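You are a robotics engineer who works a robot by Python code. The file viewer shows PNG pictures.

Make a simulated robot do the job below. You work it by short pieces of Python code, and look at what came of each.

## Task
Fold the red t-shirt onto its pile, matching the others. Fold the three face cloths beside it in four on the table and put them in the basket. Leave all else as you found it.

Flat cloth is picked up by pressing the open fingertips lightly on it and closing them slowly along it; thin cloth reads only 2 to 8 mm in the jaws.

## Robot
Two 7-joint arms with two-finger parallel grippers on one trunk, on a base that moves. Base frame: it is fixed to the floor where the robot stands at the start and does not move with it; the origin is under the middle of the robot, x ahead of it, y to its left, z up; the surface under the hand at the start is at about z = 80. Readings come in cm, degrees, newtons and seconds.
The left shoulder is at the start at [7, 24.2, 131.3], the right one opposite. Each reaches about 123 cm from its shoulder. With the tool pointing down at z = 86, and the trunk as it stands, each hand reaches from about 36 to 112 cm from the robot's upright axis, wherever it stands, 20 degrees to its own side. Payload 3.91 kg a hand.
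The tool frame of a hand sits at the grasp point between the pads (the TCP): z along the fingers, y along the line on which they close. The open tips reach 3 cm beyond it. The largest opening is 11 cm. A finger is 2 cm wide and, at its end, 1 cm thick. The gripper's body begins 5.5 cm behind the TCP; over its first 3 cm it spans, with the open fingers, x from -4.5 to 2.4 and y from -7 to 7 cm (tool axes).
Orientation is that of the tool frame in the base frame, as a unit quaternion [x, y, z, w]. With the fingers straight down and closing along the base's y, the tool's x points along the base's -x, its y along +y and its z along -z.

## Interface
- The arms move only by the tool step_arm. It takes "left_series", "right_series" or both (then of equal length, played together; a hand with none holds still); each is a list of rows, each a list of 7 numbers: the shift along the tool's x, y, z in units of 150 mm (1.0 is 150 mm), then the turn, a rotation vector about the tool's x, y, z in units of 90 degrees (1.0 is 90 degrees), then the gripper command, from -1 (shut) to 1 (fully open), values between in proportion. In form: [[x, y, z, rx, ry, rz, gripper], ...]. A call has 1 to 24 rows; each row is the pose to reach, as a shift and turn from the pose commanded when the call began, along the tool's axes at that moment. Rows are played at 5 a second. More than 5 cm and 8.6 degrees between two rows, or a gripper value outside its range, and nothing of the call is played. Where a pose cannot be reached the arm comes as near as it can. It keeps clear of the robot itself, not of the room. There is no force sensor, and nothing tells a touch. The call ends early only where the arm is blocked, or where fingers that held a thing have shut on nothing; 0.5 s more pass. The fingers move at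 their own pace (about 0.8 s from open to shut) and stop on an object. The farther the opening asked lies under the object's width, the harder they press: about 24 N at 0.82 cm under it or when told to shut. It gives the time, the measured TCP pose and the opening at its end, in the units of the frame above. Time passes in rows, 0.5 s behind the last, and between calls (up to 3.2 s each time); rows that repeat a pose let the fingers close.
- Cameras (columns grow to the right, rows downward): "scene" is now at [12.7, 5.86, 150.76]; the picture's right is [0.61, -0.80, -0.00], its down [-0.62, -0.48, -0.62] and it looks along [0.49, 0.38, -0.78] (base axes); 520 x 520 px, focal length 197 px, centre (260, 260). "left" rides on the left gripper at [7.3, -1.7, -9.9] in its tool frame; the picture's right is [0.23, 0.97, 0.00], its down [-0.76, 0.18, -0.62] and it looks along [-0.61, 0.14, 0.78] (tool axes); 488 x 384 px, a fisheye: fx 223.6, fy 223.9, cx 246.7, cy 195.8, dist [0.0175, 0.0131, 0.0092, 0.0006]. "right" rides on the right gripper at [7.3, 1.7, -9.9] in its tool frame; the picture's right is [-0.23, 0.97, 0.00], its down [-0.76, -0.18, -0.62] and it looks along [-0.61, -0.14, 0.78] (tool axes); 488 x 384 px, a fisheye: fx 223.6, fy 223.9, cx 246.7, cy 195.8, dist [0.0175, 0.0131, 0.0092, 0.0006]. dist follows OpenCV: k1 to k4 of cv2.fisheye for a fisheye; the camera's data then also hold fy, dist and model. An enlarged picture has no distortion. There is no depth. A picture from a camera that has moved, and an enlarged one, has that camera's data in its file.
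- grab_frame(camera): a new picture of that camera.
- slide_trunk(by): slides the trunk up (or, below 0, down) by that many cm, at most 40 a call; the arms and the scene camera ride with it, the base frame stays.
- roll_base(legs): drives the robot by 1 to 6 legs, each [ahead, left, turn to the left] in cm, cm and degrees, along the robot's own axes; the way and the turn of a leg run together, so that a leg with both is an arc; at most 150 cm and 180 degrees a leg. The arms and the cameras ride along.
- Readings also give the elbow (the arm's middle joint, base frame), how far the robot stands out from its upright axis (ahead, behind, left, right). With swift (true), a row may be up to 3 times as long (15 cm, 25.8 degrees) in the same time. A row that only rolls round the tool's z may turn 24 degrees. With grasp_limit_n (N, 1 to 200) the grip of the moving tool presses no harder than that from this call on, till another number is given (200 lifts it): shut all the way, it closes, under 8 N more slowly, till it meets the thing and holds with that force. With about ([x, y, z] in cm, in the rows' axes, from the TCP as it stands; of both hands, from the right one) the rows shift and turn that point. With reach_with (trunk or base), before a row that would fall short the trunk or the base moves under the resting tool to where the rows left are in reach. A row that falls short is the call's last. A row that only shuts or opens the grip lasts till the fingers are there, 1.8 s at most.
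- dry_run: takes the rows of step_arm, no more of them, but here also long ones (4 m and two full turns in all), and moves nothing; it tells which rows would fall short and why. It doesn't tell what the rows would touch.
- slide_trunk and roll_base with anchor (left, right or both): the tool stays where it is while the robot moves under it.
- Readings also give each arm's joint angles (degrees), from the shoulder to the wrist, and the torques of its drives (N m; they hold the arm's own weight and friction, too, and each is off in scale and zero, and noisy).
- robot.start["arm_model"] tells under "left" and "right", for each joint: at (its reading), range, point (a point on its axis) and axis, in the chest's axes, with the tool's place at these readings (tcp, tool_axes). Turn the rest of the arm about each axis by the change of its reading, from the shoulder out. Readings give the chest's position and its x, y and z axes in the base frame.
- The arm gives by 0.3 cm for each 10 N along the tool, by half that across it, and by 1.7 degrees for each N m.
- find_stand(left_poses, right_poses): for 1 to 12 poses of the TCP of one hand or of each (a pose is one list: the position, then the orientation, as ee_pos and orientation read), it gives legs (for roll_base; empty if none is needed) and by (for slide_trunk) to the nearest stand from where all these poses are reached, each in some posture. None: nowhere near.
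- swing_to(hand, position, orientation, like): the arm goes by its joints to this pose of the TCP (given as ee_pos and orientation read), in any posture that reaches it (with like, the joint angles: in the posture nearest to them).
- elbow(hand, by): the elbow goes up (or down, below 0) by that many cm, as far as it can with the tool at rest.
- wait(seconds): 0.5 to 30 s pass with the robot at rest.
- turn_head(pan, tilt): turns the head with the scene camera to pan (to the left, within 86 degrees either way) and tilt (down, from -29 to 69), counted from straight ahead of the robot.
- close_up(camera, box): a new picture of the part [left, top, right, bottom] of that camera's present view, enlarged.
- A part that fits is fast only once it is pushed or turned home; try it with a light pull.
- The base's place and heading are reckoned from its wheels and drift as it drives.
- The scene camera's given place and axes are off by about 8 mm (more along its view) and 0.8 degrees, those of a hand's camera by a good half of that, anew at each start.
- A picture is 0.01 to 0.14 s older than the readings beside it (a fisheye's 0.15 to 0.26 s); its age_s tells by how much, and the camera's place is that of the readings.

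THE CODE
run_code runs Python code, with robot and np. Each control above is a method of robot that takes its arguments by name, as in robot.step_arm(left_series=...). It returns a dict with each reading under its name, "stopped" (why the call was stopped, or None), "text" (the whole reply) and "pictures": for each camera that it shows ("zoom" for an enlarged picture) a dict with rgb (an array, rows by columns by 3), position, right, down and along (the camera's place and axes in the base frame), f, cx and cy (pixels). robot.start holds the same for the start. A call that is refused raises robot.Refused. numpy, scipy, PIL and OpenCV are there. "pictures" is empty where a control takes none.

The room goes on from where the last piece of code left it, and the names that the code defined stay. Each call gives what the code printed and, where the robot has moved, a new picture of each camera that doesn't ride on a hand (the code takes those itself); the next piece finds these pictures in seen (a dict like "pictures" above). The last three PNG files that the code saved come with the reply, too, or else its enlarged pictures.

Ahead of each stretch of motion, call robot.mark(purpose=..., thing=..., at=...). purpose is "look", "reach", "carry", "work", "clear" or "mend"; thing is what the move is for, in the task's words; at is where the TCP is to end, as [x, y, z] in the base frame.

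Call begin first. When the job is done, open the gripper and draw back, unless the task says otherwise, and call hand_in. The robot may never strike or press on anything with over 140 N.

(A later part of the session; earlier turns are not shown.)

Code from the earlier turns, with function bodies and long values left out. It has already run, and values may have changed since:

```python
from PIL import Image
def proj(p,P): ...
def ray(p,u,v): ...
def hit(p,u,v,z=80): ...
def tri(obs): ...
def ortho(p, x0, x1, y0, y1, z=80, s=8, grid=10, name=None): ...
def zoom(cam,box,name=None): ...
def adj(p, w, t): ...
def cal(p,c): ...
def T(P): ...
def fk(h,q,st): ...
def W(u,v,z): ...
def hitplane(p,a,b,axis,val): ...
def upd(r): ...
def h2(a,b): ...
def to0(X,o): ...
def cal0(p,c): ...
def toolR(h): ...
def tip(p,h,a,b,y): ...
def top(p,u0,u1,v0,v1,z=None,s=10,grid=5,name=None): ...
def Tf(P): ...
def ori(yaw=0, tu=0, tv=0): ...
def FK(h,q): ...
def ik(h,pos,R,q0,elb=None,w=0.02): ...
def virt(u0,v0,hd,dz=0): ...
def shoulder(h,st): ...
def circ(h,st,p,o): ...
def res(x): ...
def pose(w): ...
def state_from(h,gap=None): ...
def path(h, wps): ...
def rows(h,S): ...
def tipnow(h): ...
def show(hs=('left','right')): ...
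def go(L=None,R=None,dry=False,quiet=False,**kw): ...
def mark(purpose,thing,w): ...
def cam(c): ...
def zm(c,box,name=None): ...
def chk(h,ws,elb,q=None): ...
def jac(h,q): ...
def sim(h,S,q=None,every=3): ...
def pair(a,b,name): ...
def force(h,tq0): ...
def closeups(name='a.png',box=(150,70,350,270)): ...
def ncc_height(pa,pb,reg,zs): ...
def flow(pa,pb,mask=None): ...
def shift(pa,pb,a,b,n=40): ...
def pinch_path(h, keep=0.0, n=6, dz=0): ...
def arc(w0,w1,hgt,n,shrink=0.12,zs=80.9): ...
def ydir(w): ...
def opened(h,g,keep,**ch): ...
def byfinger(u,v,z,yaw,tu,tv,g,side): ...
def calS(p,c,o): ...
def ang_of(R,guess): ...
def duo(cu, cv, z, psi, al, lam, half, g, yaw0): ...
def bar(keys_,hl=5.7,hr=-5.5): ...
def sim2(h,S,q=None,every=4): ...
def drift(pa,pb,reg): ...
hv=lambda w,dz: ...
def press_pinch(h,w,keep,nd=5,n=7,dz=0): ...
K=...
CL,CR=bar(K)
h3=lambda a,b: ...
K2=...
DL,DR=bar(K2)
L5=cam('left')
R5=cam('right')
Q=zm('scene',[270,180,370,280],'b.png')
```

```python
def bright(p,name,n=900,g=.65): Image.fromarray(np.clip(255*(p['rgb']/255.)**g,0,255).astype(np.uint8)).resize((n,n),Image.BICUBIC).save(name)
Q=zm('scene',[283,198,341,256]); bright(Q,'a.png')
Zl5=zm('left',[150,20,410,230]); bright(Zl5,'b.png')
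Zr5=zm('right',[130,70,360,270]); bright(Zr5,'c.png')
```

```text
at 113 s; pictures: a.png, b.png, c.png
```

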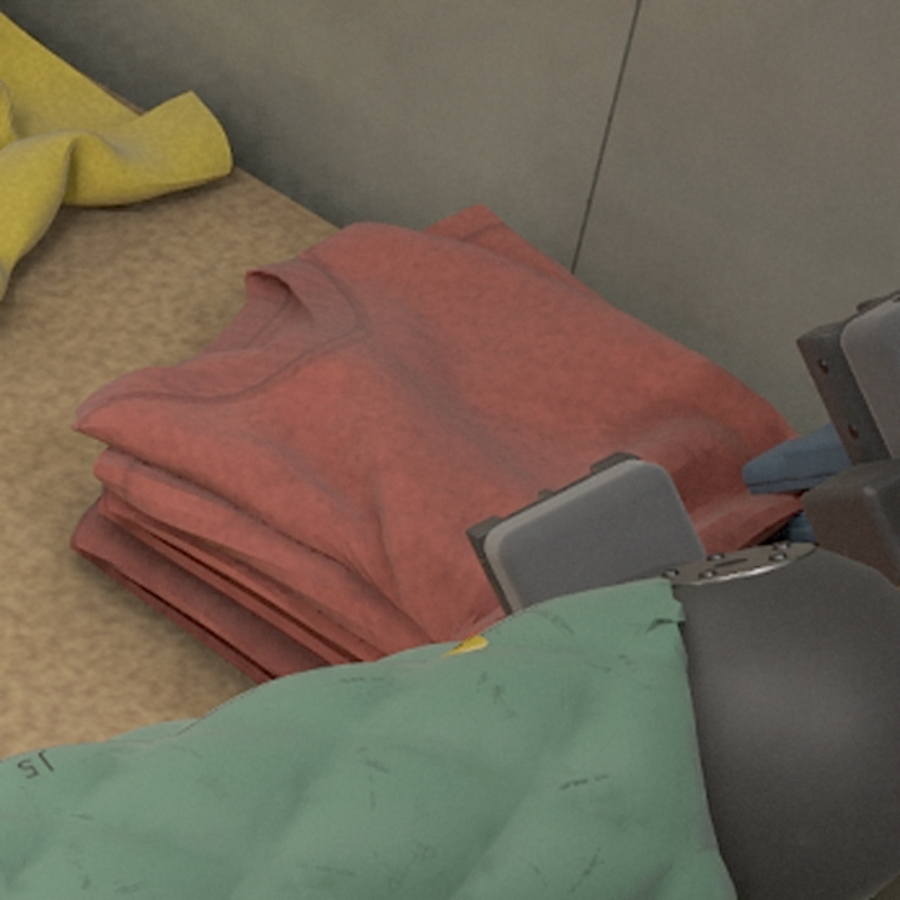

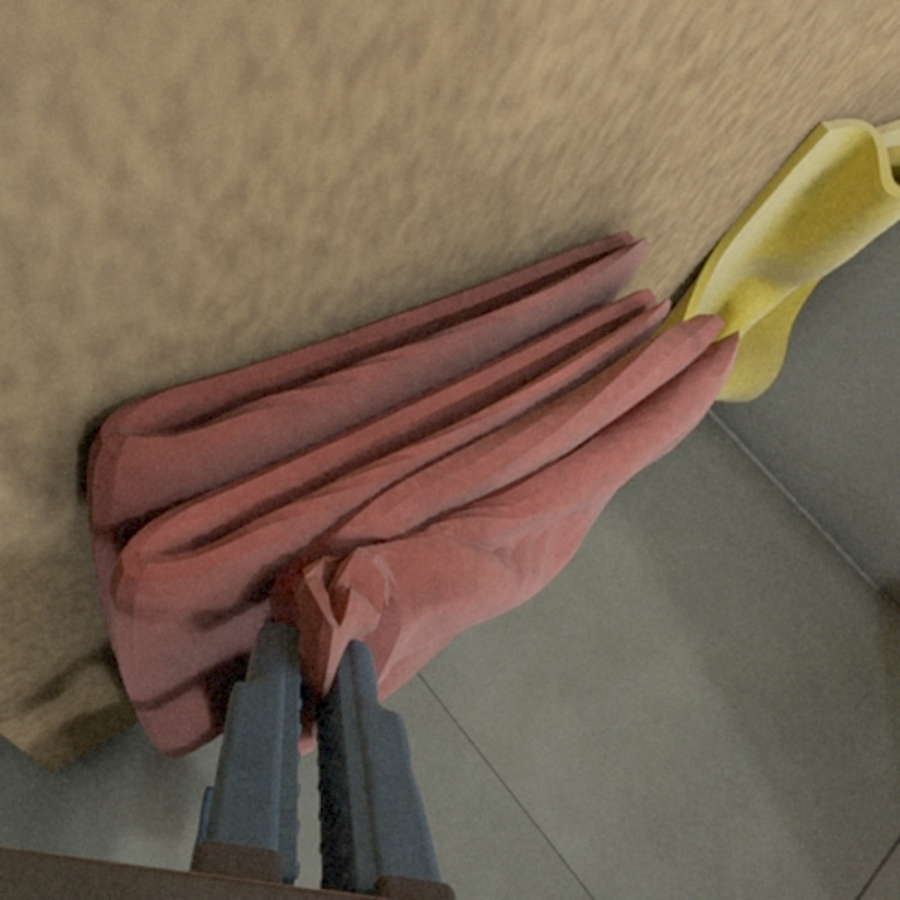

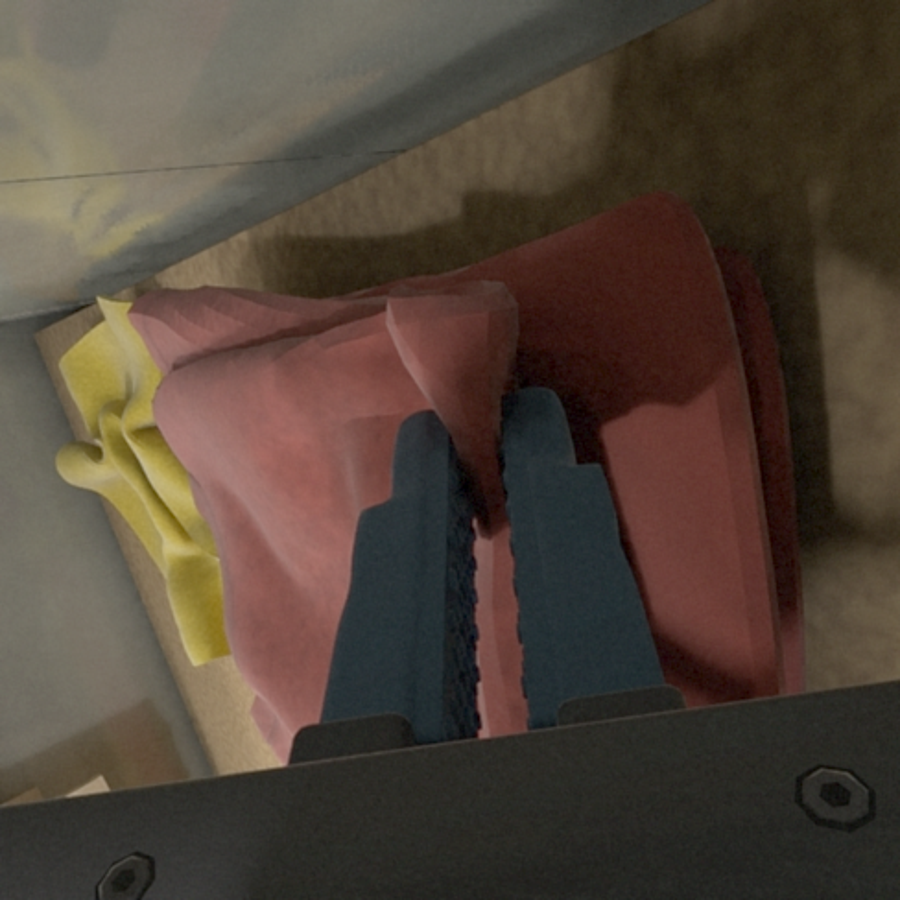

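```python
mark('clear','red t-shirt',duo(0,-74,92,90,40,33,5.7,4,-180))
K3=[(0,K2[-1][1]),(2,[7.3,-81.3,86.1,90,44,33,18,0]),(5,[8.3,-81.3,87.4,90,44,33,18,4]),(9,[3.0,-81.1,88.0,90,44,33,18,4]),(13,[-1,-78,92,90,40,33,18,4])]
EL,ER=bar(K3); go(EL,ER,dry=True); go(EL,ER)
L5=cam('left'); R5=cam('right'); pair(L5,R5,'a.png'); Q=zm('scene',[283,198,353,268]); bright(Q,'b.png')
Image.fromarray(np.hstack([top(Q,0,36,-98,-66,z=86.5,s=15,grid=2),top(R5,0,36,-98,-66,z=86.5,s=15,grid=2),top(L5,0,36,-98,-66,z=86.5,s=15,grid=2)])).save('c.png')
```

```text
left max step 2.0 cm 1.5 deg, rows 13
right max step 2.0 cm 1.5 deg, rows 13
every row is in reach
left tip [ -1.05 -71.98  92.31] cmd [  -1.    -72.3    92.   -102.31   35.19  -35.55    4.  ] gap 4.03 elbow [  9.7 -15.5  98.5] q [51.3, -6.8, -80.3, 90.5, 2.4, -86.5, 14.5] tq [38.06, -16.01, 12.58, 6.98, -0.34, -0.02, -0.12]
right tip [ -1.1  -83.5   91.86] cmd [ -1.   -83.5   92.    83.4   38.59 -19.5    4.  ] gap 3.98 elbow [-60.8 -78.9 127.2] q [77.1, 78.1, -102.5, 114.3, 35.7, -37.6, -49.0] tq [29.39, 9.62, 15.03, 1.11, 0.29, 0.84, 0.23]
at 116 s; pictures: scene, a.png, b.png, c.png
```

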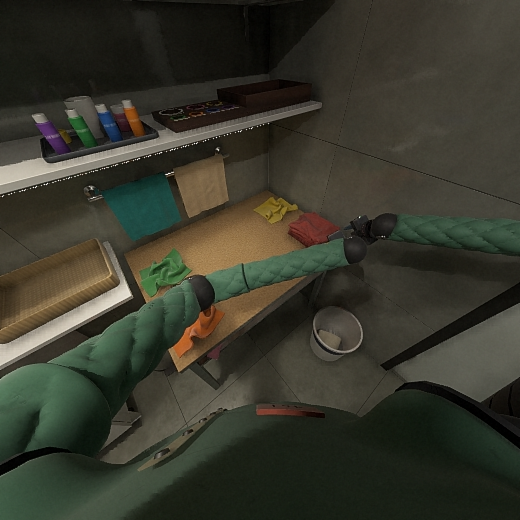

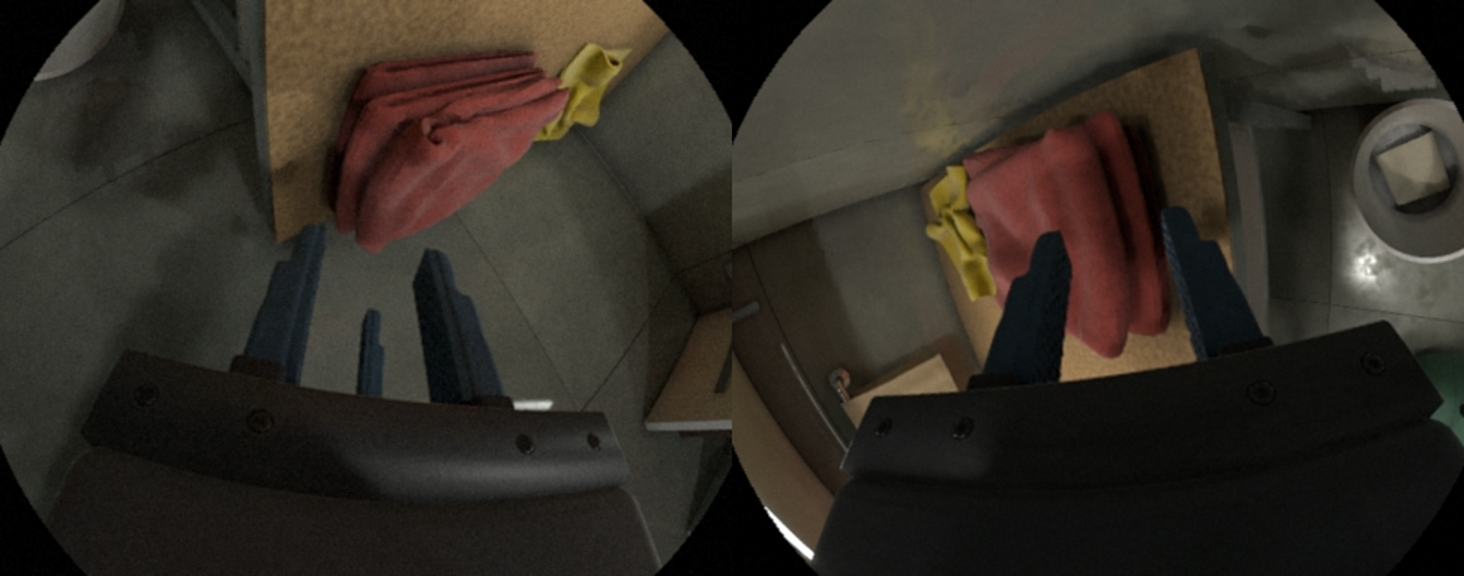

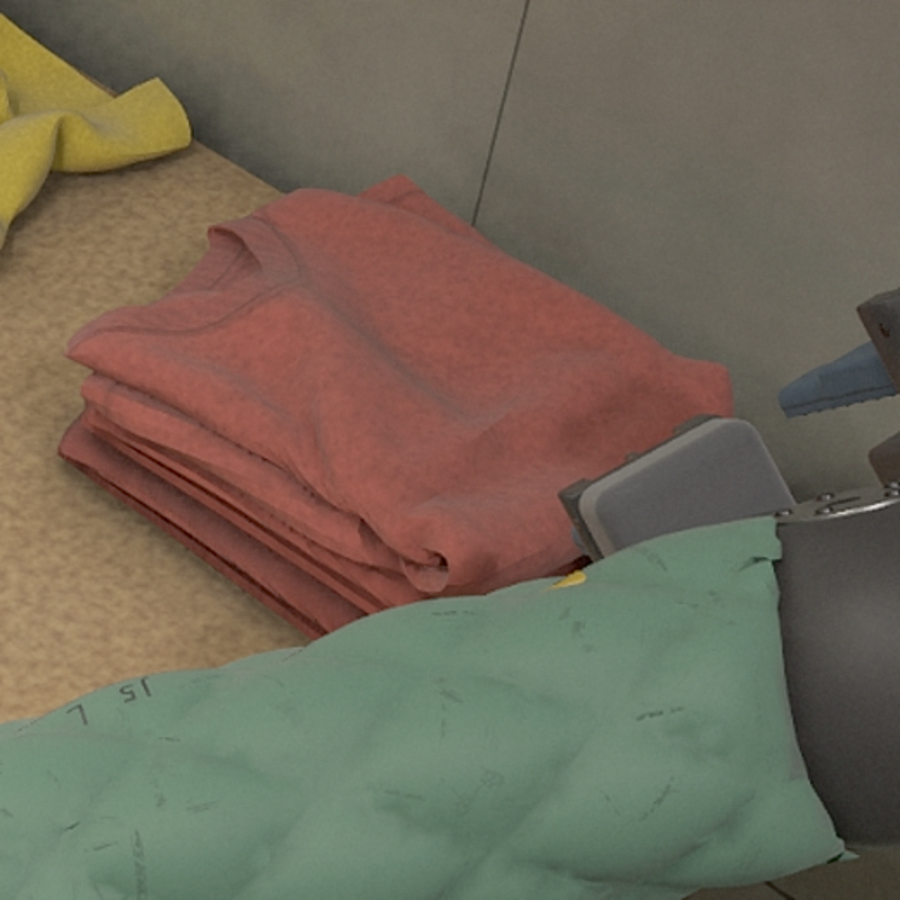

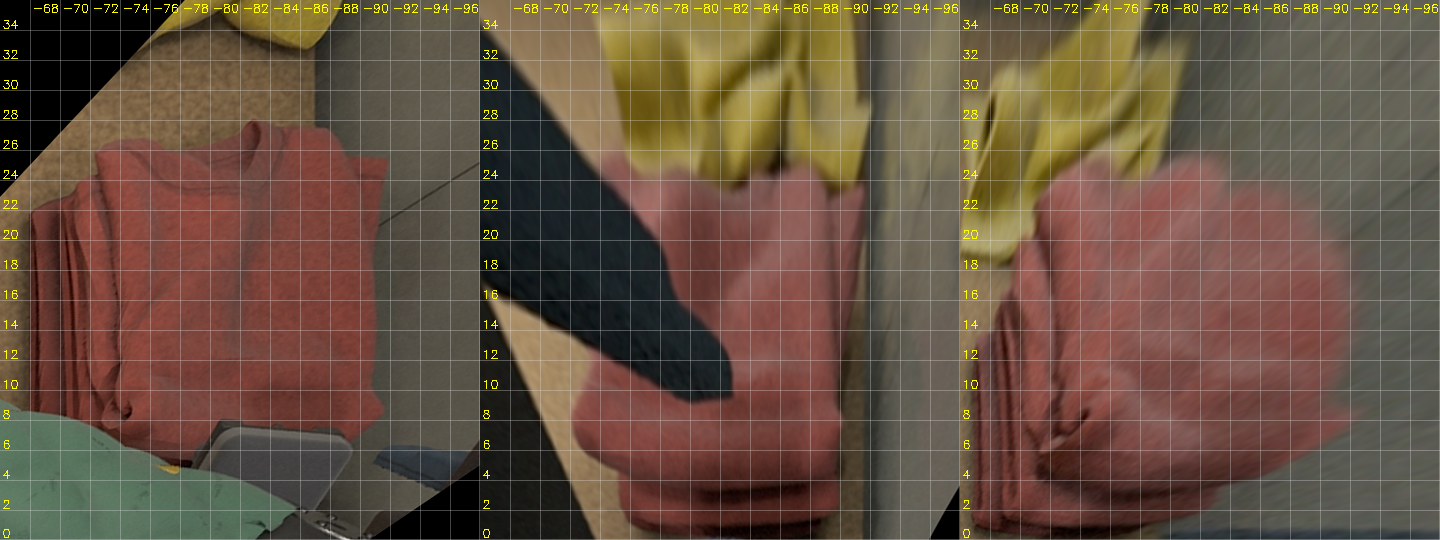

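```python
Lw=[(7,[10,-55,95,-135,18,-18,4]),(16,[30,-36,93,-185,0,0,4.5])]
Rw=[(7,[4,-79,96,48,22,-10,8]),(16,[15,-80,96,0,0,0,11])]
go(Lw,Rw,dry=True); sim2('left',path('left',Lw)); sim2('right',path('right',Rw))
```

```text
left max step 3.3 cm 6.5 deg, rows 16
right max step 1.6 cm 6.1 deg, rows 16
every row is in reach
   left 4 [ 56.   5. -77. 103.  24. -93.  -5.] err 0.0 elb [ 17.8  -8.4 101.7] wrist [ -4.2 -52.2 111.9] cam [  4.9 -49.2 103. ]
   left 8 [ 60.  16. -75. 107.  43. -94. -28.] err 0.0 elb [ 2.410e+01 -1.000e-01  1.062e+02] wrist [  6.2 -46.  115.2] cam [ 15.8 -43.3 106.7]
   left 12 [ 64.  27. -75. 106.  59. -93. -57.] err 0.0 elb [ 27.9   8.3 110.7] wrist [ 17.9 -40.5 116.2] cam [ 27.6 -39.4 107.4]
   left 16 [ 67.  34. -76.  98.  71. -93. -93.] err 0.0 elb [ 29.4  14.5 114.1] wrist [ 30.8 -35.6 115.1] cam [ 39.5 -36.8 105.3]
   right 4 [  82.   74. -100.  114.   56.  -51.  -41.] err 0.0 elb [-57.1 -81.3 127.1] wrist [ -9.1 -75.9 114. ] cam [ -8.6 -85.7 105.3]
   right 8 [ 83.  67. -97. 108.  69. -61. -27.] err 0.0 elb [-51.3 -82.1 127.2] wrist [ -2.7 -76.6 116.6] cam [ -5.9 -83.7 106.1]
   right 12 [ 84.  60. -96.  99.  79. -71. -11.] err 0.0 elb [-43.9 -82.1 126.9] wrist [  5.1 -78.3 117.7] cam [ -1.4 -81.8 106.8]
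   right 16 [ 85.  50. -96.  85.  87. -80.   5.] err 0.0 elb [-35.1 -80.9 126.6] wrist [ 14.2 -80.5 118.1] cam [  5.5 -80.  108.3]
at 116 s; pictures: scene
```

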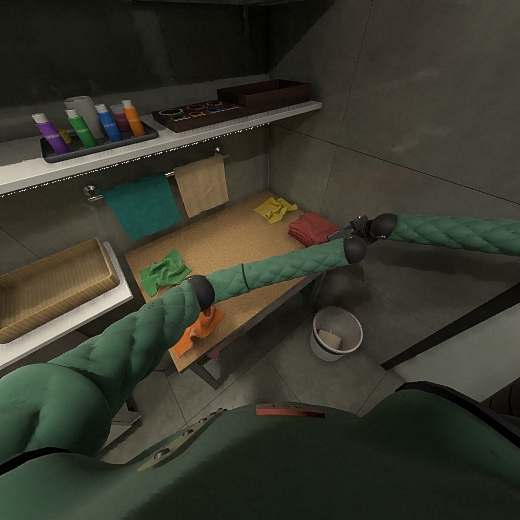

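```python
Qold=Q; R5o=R5; L5o=L5
mark('reach','red t-shirt on the pile, then the yellow face cloth',Rw[-1][1])
go(Lw,Rw)
R6=cam('right'); Zr6=zm('right',[90,0,400,270]); bright(Zr6,'a.png')
Q=zm('scene',[250,185,350,285]); bright(Q,'b.png')
Image.fromarray(np.hstack([top(Q,0,36,-98,-66,z=86.5,s=18,grid=2),top(R6,0,36,-98,-66,z=86.5,s=18,grid=2)])).save('c.png')
```

```text
left tip [ 29.98 -35.73  93.15] cmd [  30.   -36.    93.  -185.     0.     0.     4.5] gap 4.33 elbow [ 30.   15.1 112.9] q [65.9, 33.3, -75.5, 100.7, 70.1, -93.6, -90.1] tq [45.72, 3.66, 16.72, 1.8, 0.32, -0.41, -0.16]
right tip [ 14.91 -80.09  95.87] cmd [ 15. -80.  96.   0.  -0.   0.  11.] gap 10.96 elbow [-35.3 -80.  128. ] q [85.6, 51.3, -97.6, 86.8, 87.9, -78.2, 4.9] tq [51.62, 4.63, 16.5, -1.04, 0.59, 0.51, 0.17]
at 120 s; pictures: scene, a.png, b.png, c.png
```

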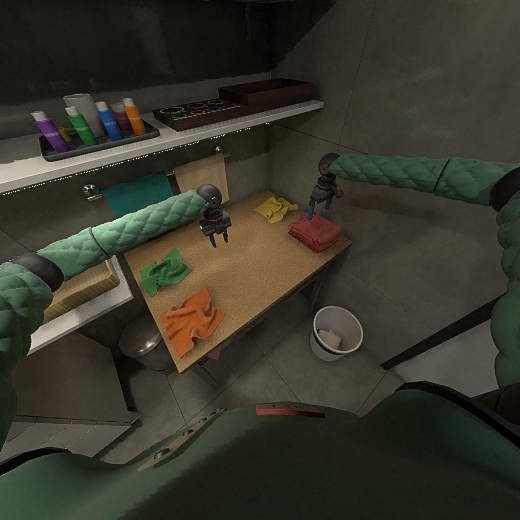

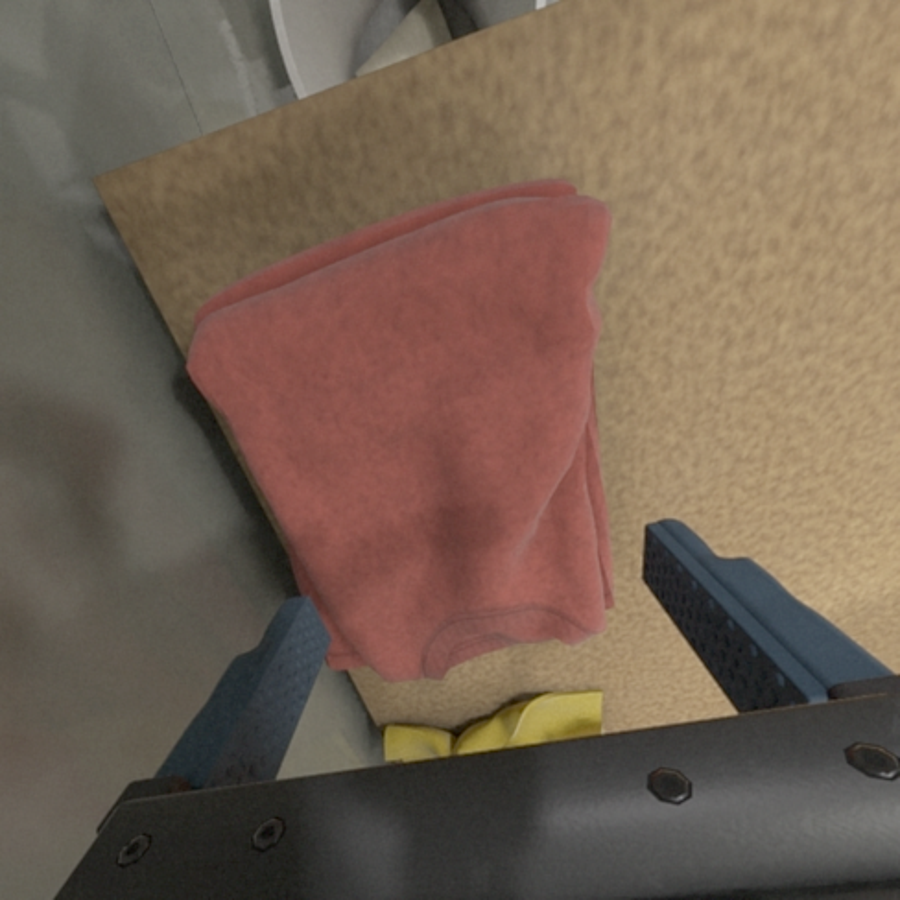

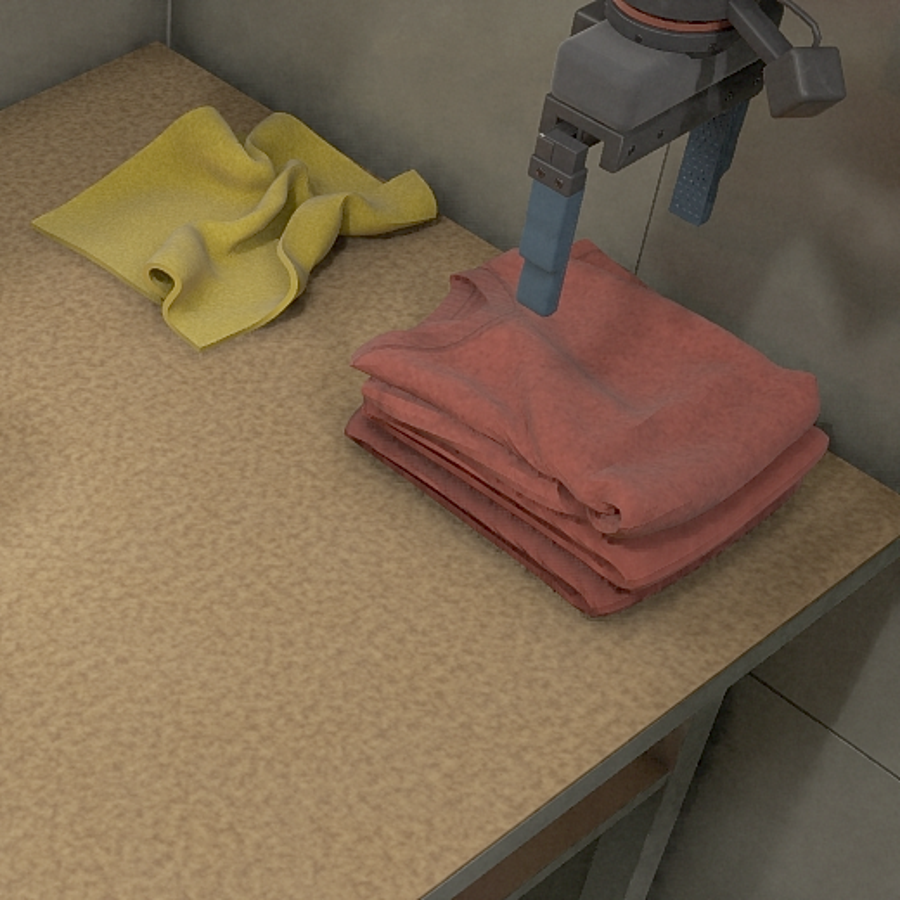

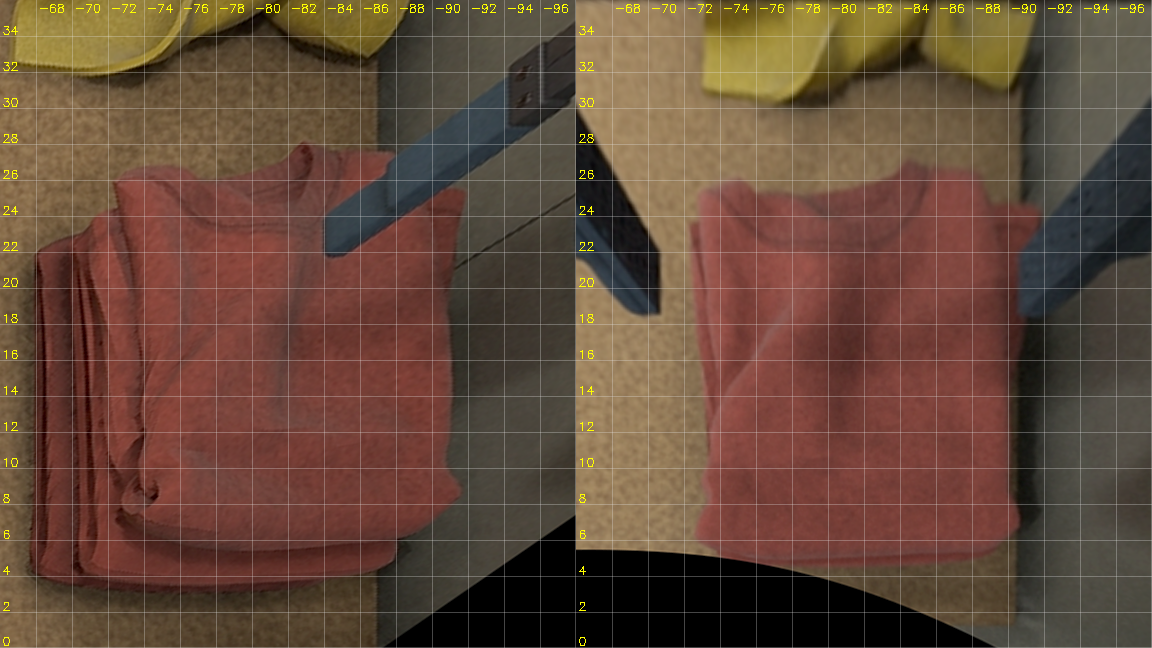

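```python
k1=520/900;k2=488/900
for n,(p,q) in dict(foldR=((814,378),(188,367)),foldL=((612,512),(610,212)),collarR=((453,277),(443,680)),shL=((352,362),(603,628)),hemR=((588,240),(330,668)),yel=((200,351),(602,691))).items():
    X,e=tri([(Q,p[0]*k1,p[1]*k1),(Zr6,q[0]*k2,q[1]*k2)]); print(n,T(X),e)
Qy=zm('scene',[248,182,304,238]); bright(Qy,'a.png')
top(Qy,30,64,-97,-66,z=81.2,s=25,grid=2,name='b.png');
```

```text
foldR [  7.1 -89.2  88.5] [array([ 3.2, -0.6]), array([4.5, 2.4])]
foldL [  6.9 -72.8  88.3] [array([7. , 2.2]), array([ 4.7, 11. ])]
collarR [ 29.2 -84.8  84.6] [array([0.6, 1.2]), array([0.1, 1. ])]
shL [ 25.9 -72.8  86.1] [array([1.5, 2.5]), array([0.4, 2.3])]
hemR [ 25.1 -92.1  86.1] [array([1.5, 2.3]), array([0.6, 2.1])]
yel [ 37.4 -71.4  80.8] [array([0.4, 0.9]), array([0. , 0.6])]
at 120 s; pictures: a.png, b.png
```

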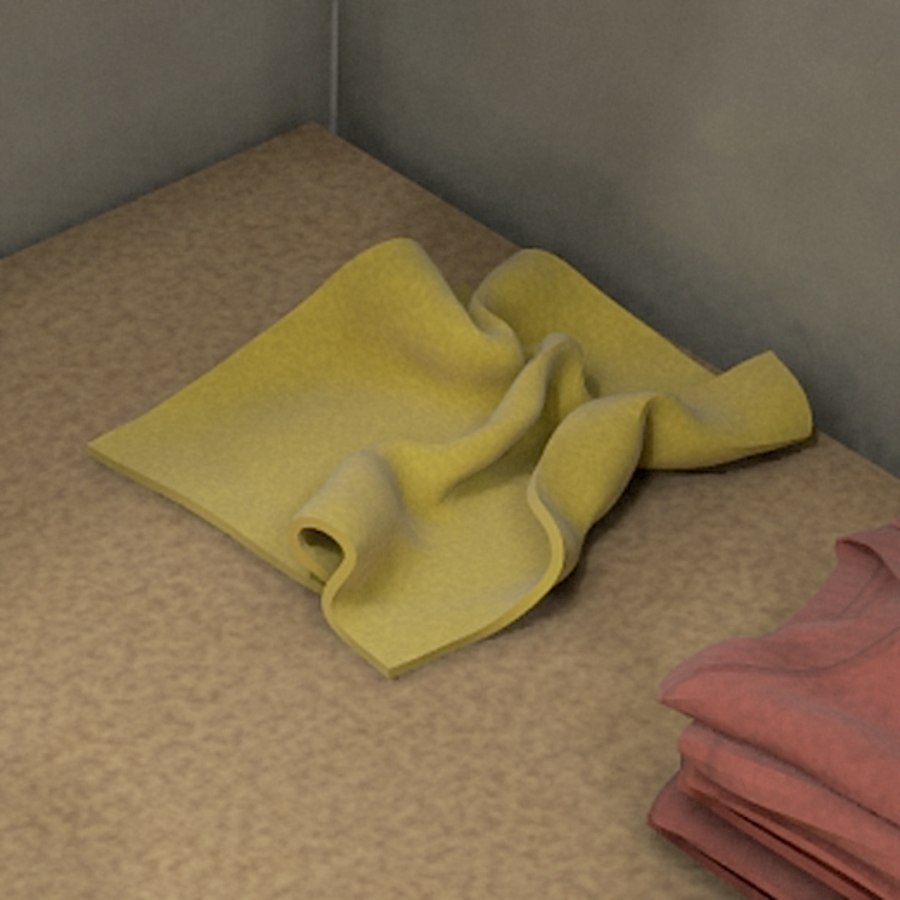

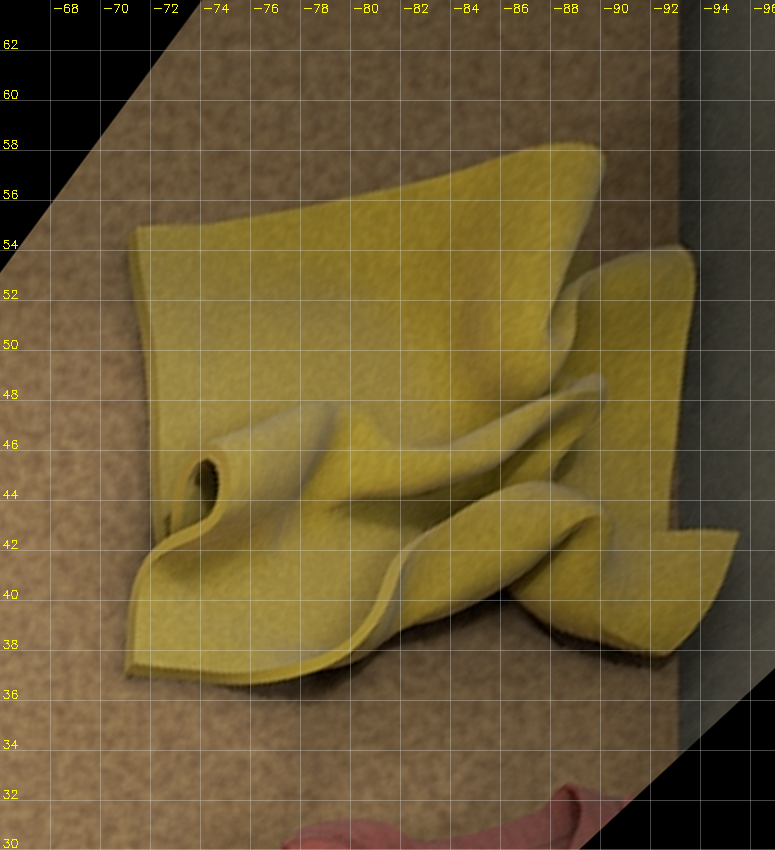

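```python
mark('work','red t-shirt, pat the fold flat',[7.5,-81.1,85.6,0,0,0])
go(R=[(3,[9,-81.1,90.5,0,0,0,10]),(6,[8.0,-81.1,86.6,0,0,0,10]),(8,[7.4,-81.1,85.6,0,0,0,10]),(9,[7.4,-81.1,85.6,0,0,0,10]),(12,[8,-81,91.5,0,0,0,10]),(15,[16,-78,94,0,0,0,8])])
Q=zm('scene',[283,198,353,268]); bright(Q,'b.png')
Zr6=zm('right',[90,0,400,270]); bright(Zr6,'a.png')
```

```text
right tip [ 16.   -78.    93.87] cmd [ 16. -78.  94.   0.   0.   0.   8.] gap 8.06 elbow [-33.8 -79.5 127.2] q [84.3, 49.7, -98.0, 87.0, 86.9, -77.0, 6.9] tq [51.54, 5.16, 16.05, -0.84, 0.67, 0.47, 0.24]
at 124 s; pictures: scene, b.png, a.png
```

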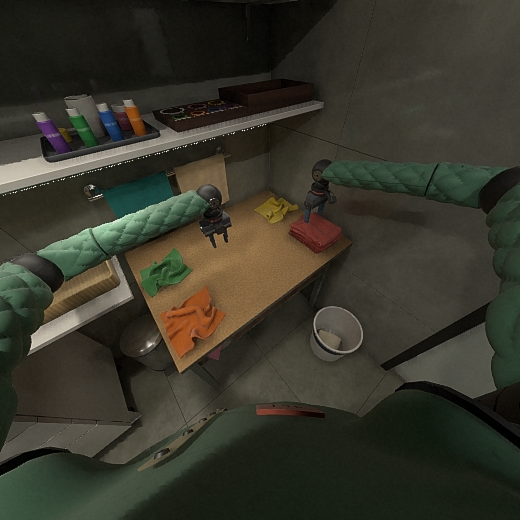

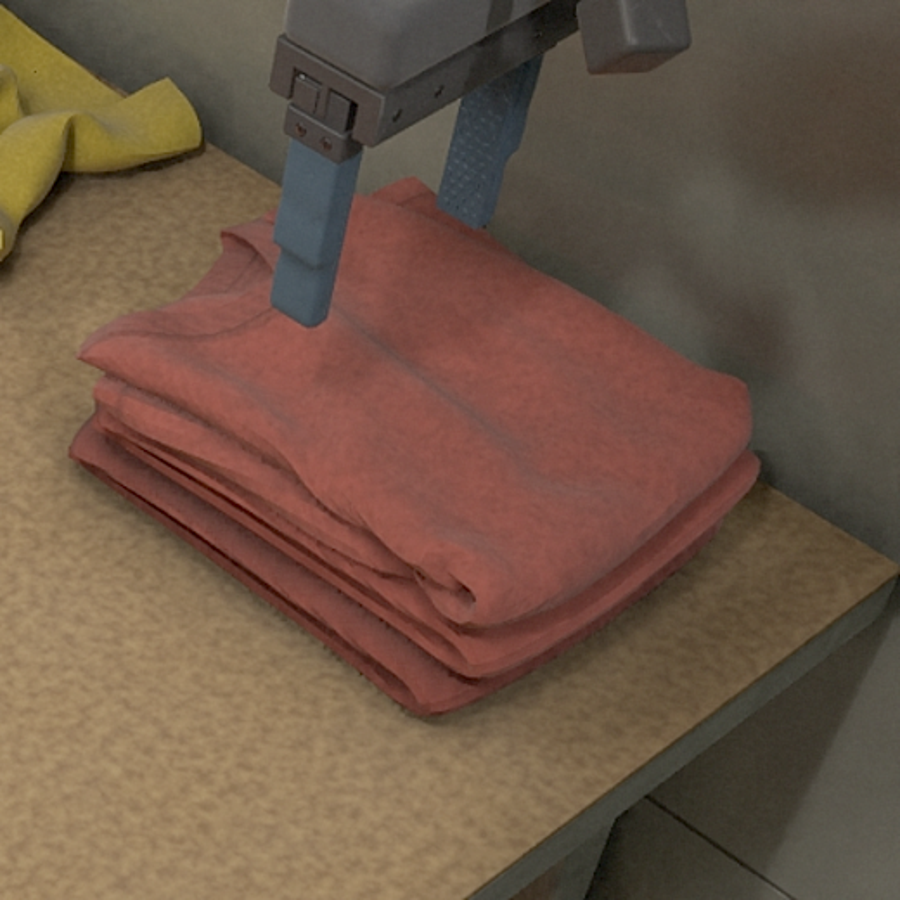

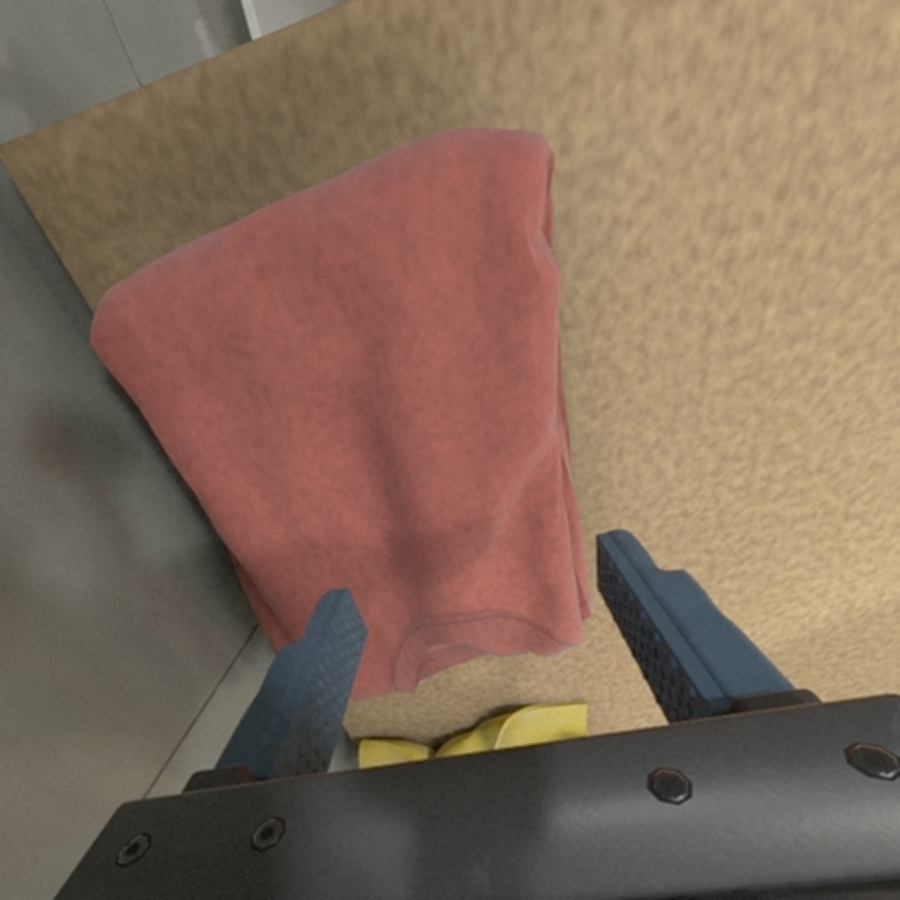

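```python
wr=[38.7,-74.0,83.3,0,0,0,4.2]
mark('reach','yellow face cloth',[38.7,-74,81,0,0,0])
Rw=[(5,[31,-75,91.5,0,0,0,5]),(10,wr)]
go(R=Rw,dry=True); go(R=Rw)
a=zm('right',(130,50,370,290)); bright(a,'a.png',600)
top(a,33,49,-84,-66,z=81.2,s=35,grid=2,name='b.png');
```

```text
right max step 3.7 cm 0.0 deg, rows 10
every row is in reach
right tip [ 38.81 -73.91  83.26] cmd [ 38.7 -74.   83.3   0.    0.    0.    4.2] gap 4.33 elbow [ -9.8 -65.5 119.6] q [77.5, 19.3, -96.6, 44.4, 89.4, -73.6, -5.1] tq [65.87, 2.35, 10.47, -1.75, 0.63, 0.52, 0.22]
at 126 s; pictures: scene, a.png, b.png
```

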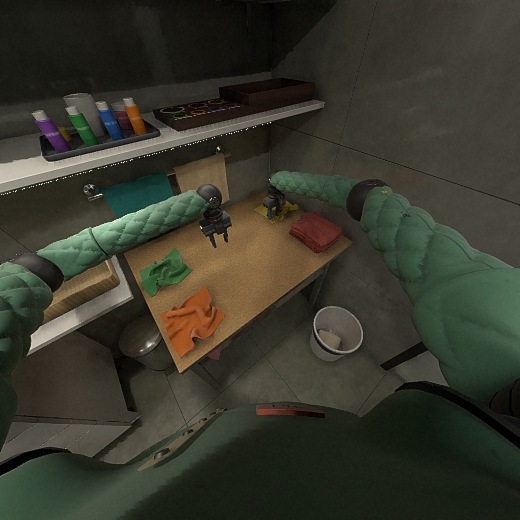

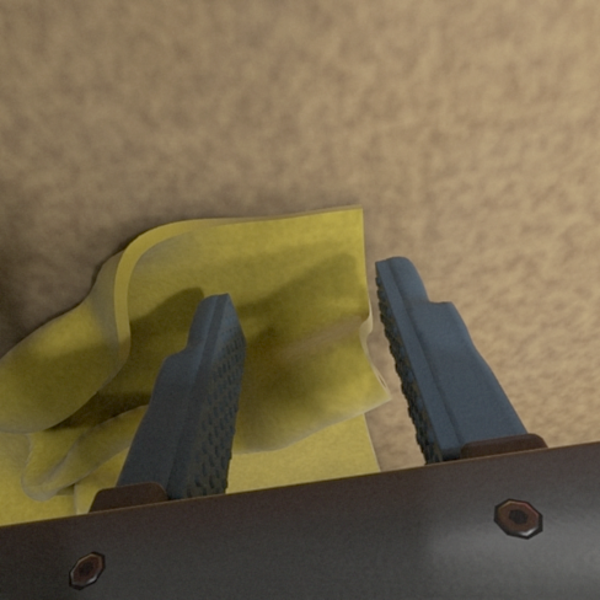

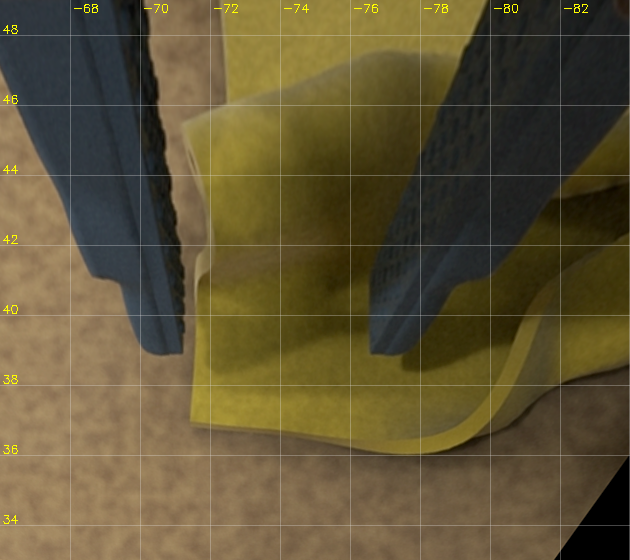

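```python
go(R=press_pinch('right',[38.0,-74.7,80.85,0,0,0,4.2],-1,nd=4))
a=zm('right',(130,50,370,290)); bright(a,'a.png',600)
```

```text
right tip [ 38.18 -76.38  81.08] cmd [ 38.   -76.6   80.85   0.     0.     0.     0.  ] gap 0.73 elbow [ -9.5 -64.6 118. ] q [75.7, 18.3, -95.2, 39.2, 89.0, -72.8, -9.5] tq [61.9, 6.13, 7.51, -3.06, 0.07, 0.48, 0.27]
at 134 s; pictures: scene, a.png
```

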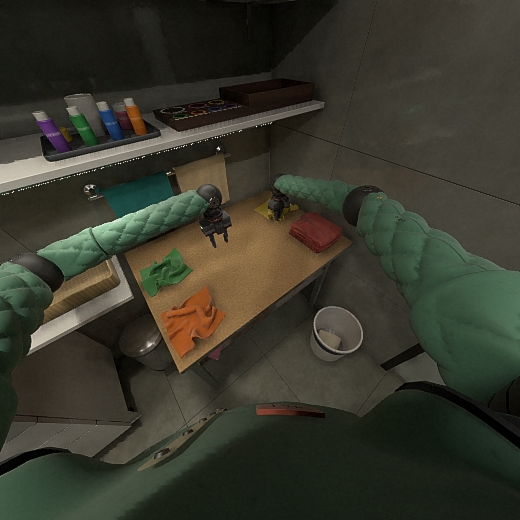

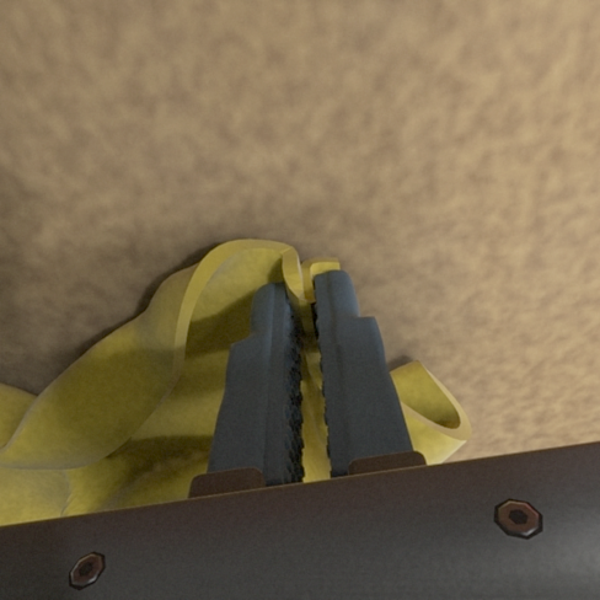

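```python
Rw=[(2,[37.8,-75,82.8,0,0,0,0]),(7,[35.5,-60,83.5,0,0,0,0]),(11,[31,-47.5,83.5,0,0,0,0]),(17,[19,-39,83.2,0,0,0,0])]
Lw=[(7,[43,-32,92,-190,0,0,4.2]),(11,[46,-35,91,-192,0,0,4.2]),(17,[44,-42,90,-195,0,0,4.2])]
mark('carry','yellow face cloth',Rw[-1][1])
go(Lw,Rw,dry=True); go(Lw,Rw)
L5=cam('left'); R5=cam('right'); pair(L5,R5,'a.png'); Q=zm('scene',[190,190,310,310],'b.png')
Image.fromarray(np.hstack([top(Q,10,56,-76,-30,z=81.2,s=14),top(L5,10,56,-76,-30,z=81.2,s=14)])).save('c.png')
```

```text
left max step 2.8 cm 0.8 deg, rows 17
right max step 3.6 cm 0.0 deg, rows 17
every row is in reach
left tip [ 43.92 -41.82  90.16] cmd [  44.   -42.    90.  -195.     0.     0.     4.2] gap 4.33 elbow [ 29.8   7.2 114.2] q [69.1, 25.3, -76.1, 75.4, 70.4, -88.8, -116.0] tq [52.81, 2.4, 15.7, 1.19, 0.39, -0.28, -0.17]
right tip [ 18.92 -39.02  83.29] cmd [ 19.  -39.   83.2   0.    0.    0.    0. ] gap 0.71 elbow [-16.7 -71.2 120.5] q [78.4, 28.9, -104.3, 104.0, 74.2, -73.3, 47.7] tq [52.07, 2.32, 15.41, 1.88, 0.79, 0.42, 0.21]
at 139 s; pictures: scene, a.png, b.png, c.png
```

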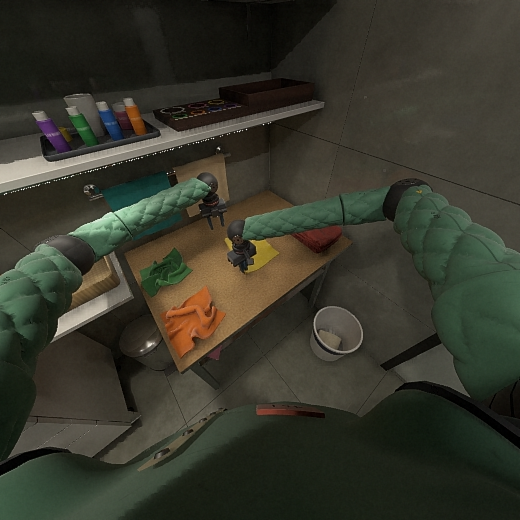

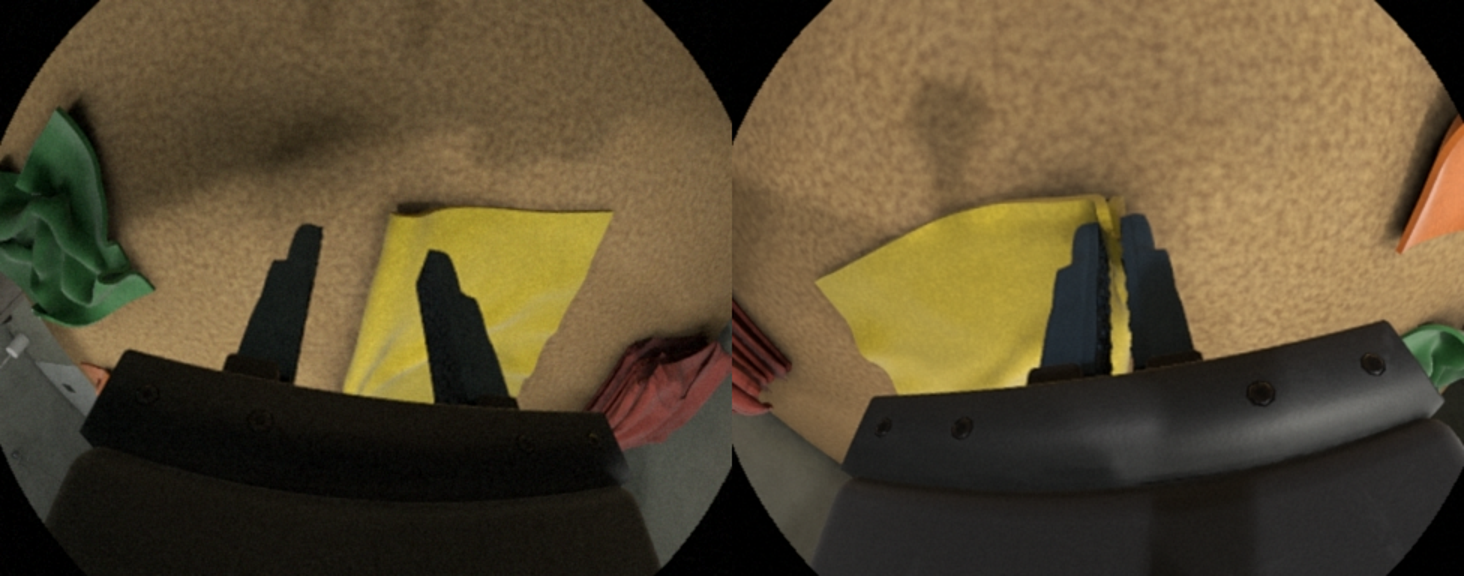

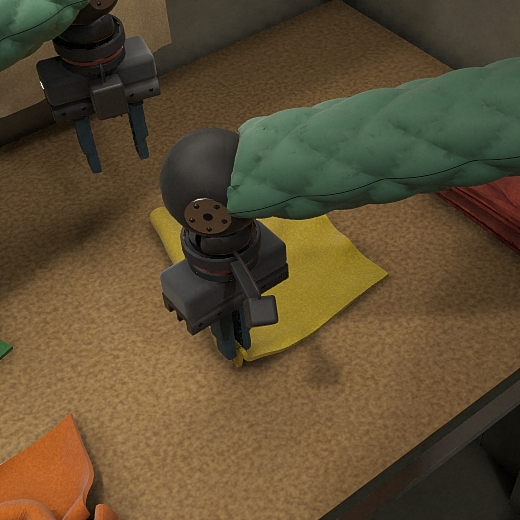

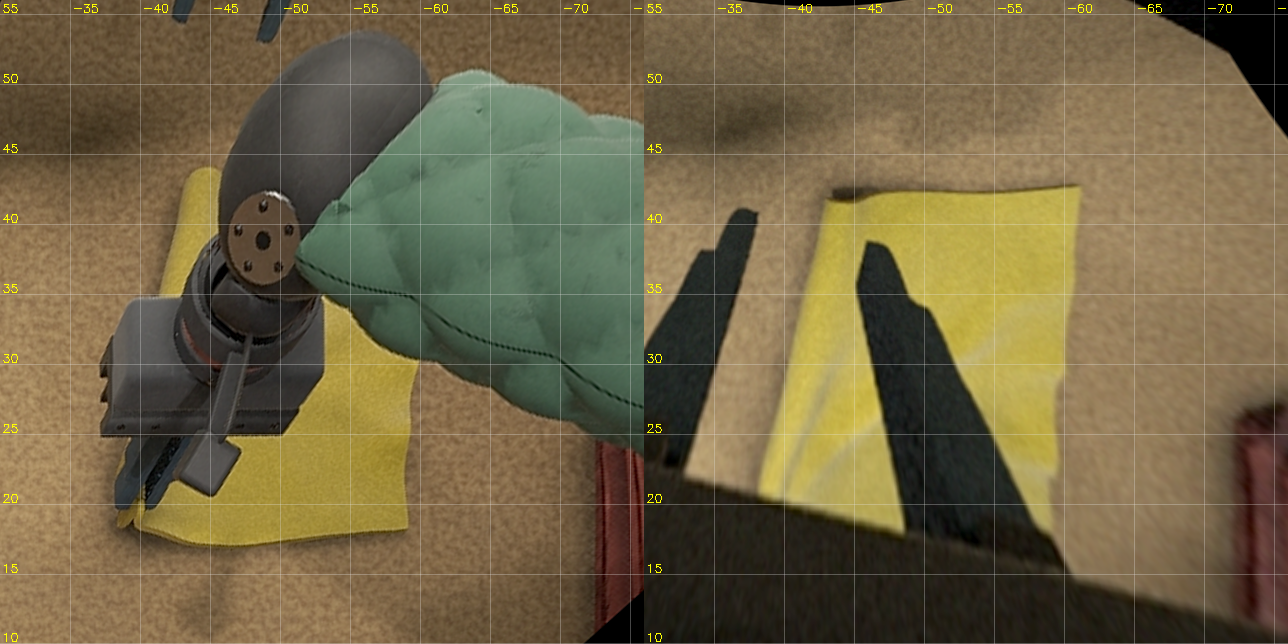

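```python
a=zm('left',(230,110,330,210)); bright(a,'a.png',700)
b=zm('scene',[215,225,245,255]); bright(b,'b.png',700)
c=zm('right',(200,100,320,220)); bright(c,'c.png',700)
```

```text
at 139 s; pictures: a.png, b.png, c.png
```

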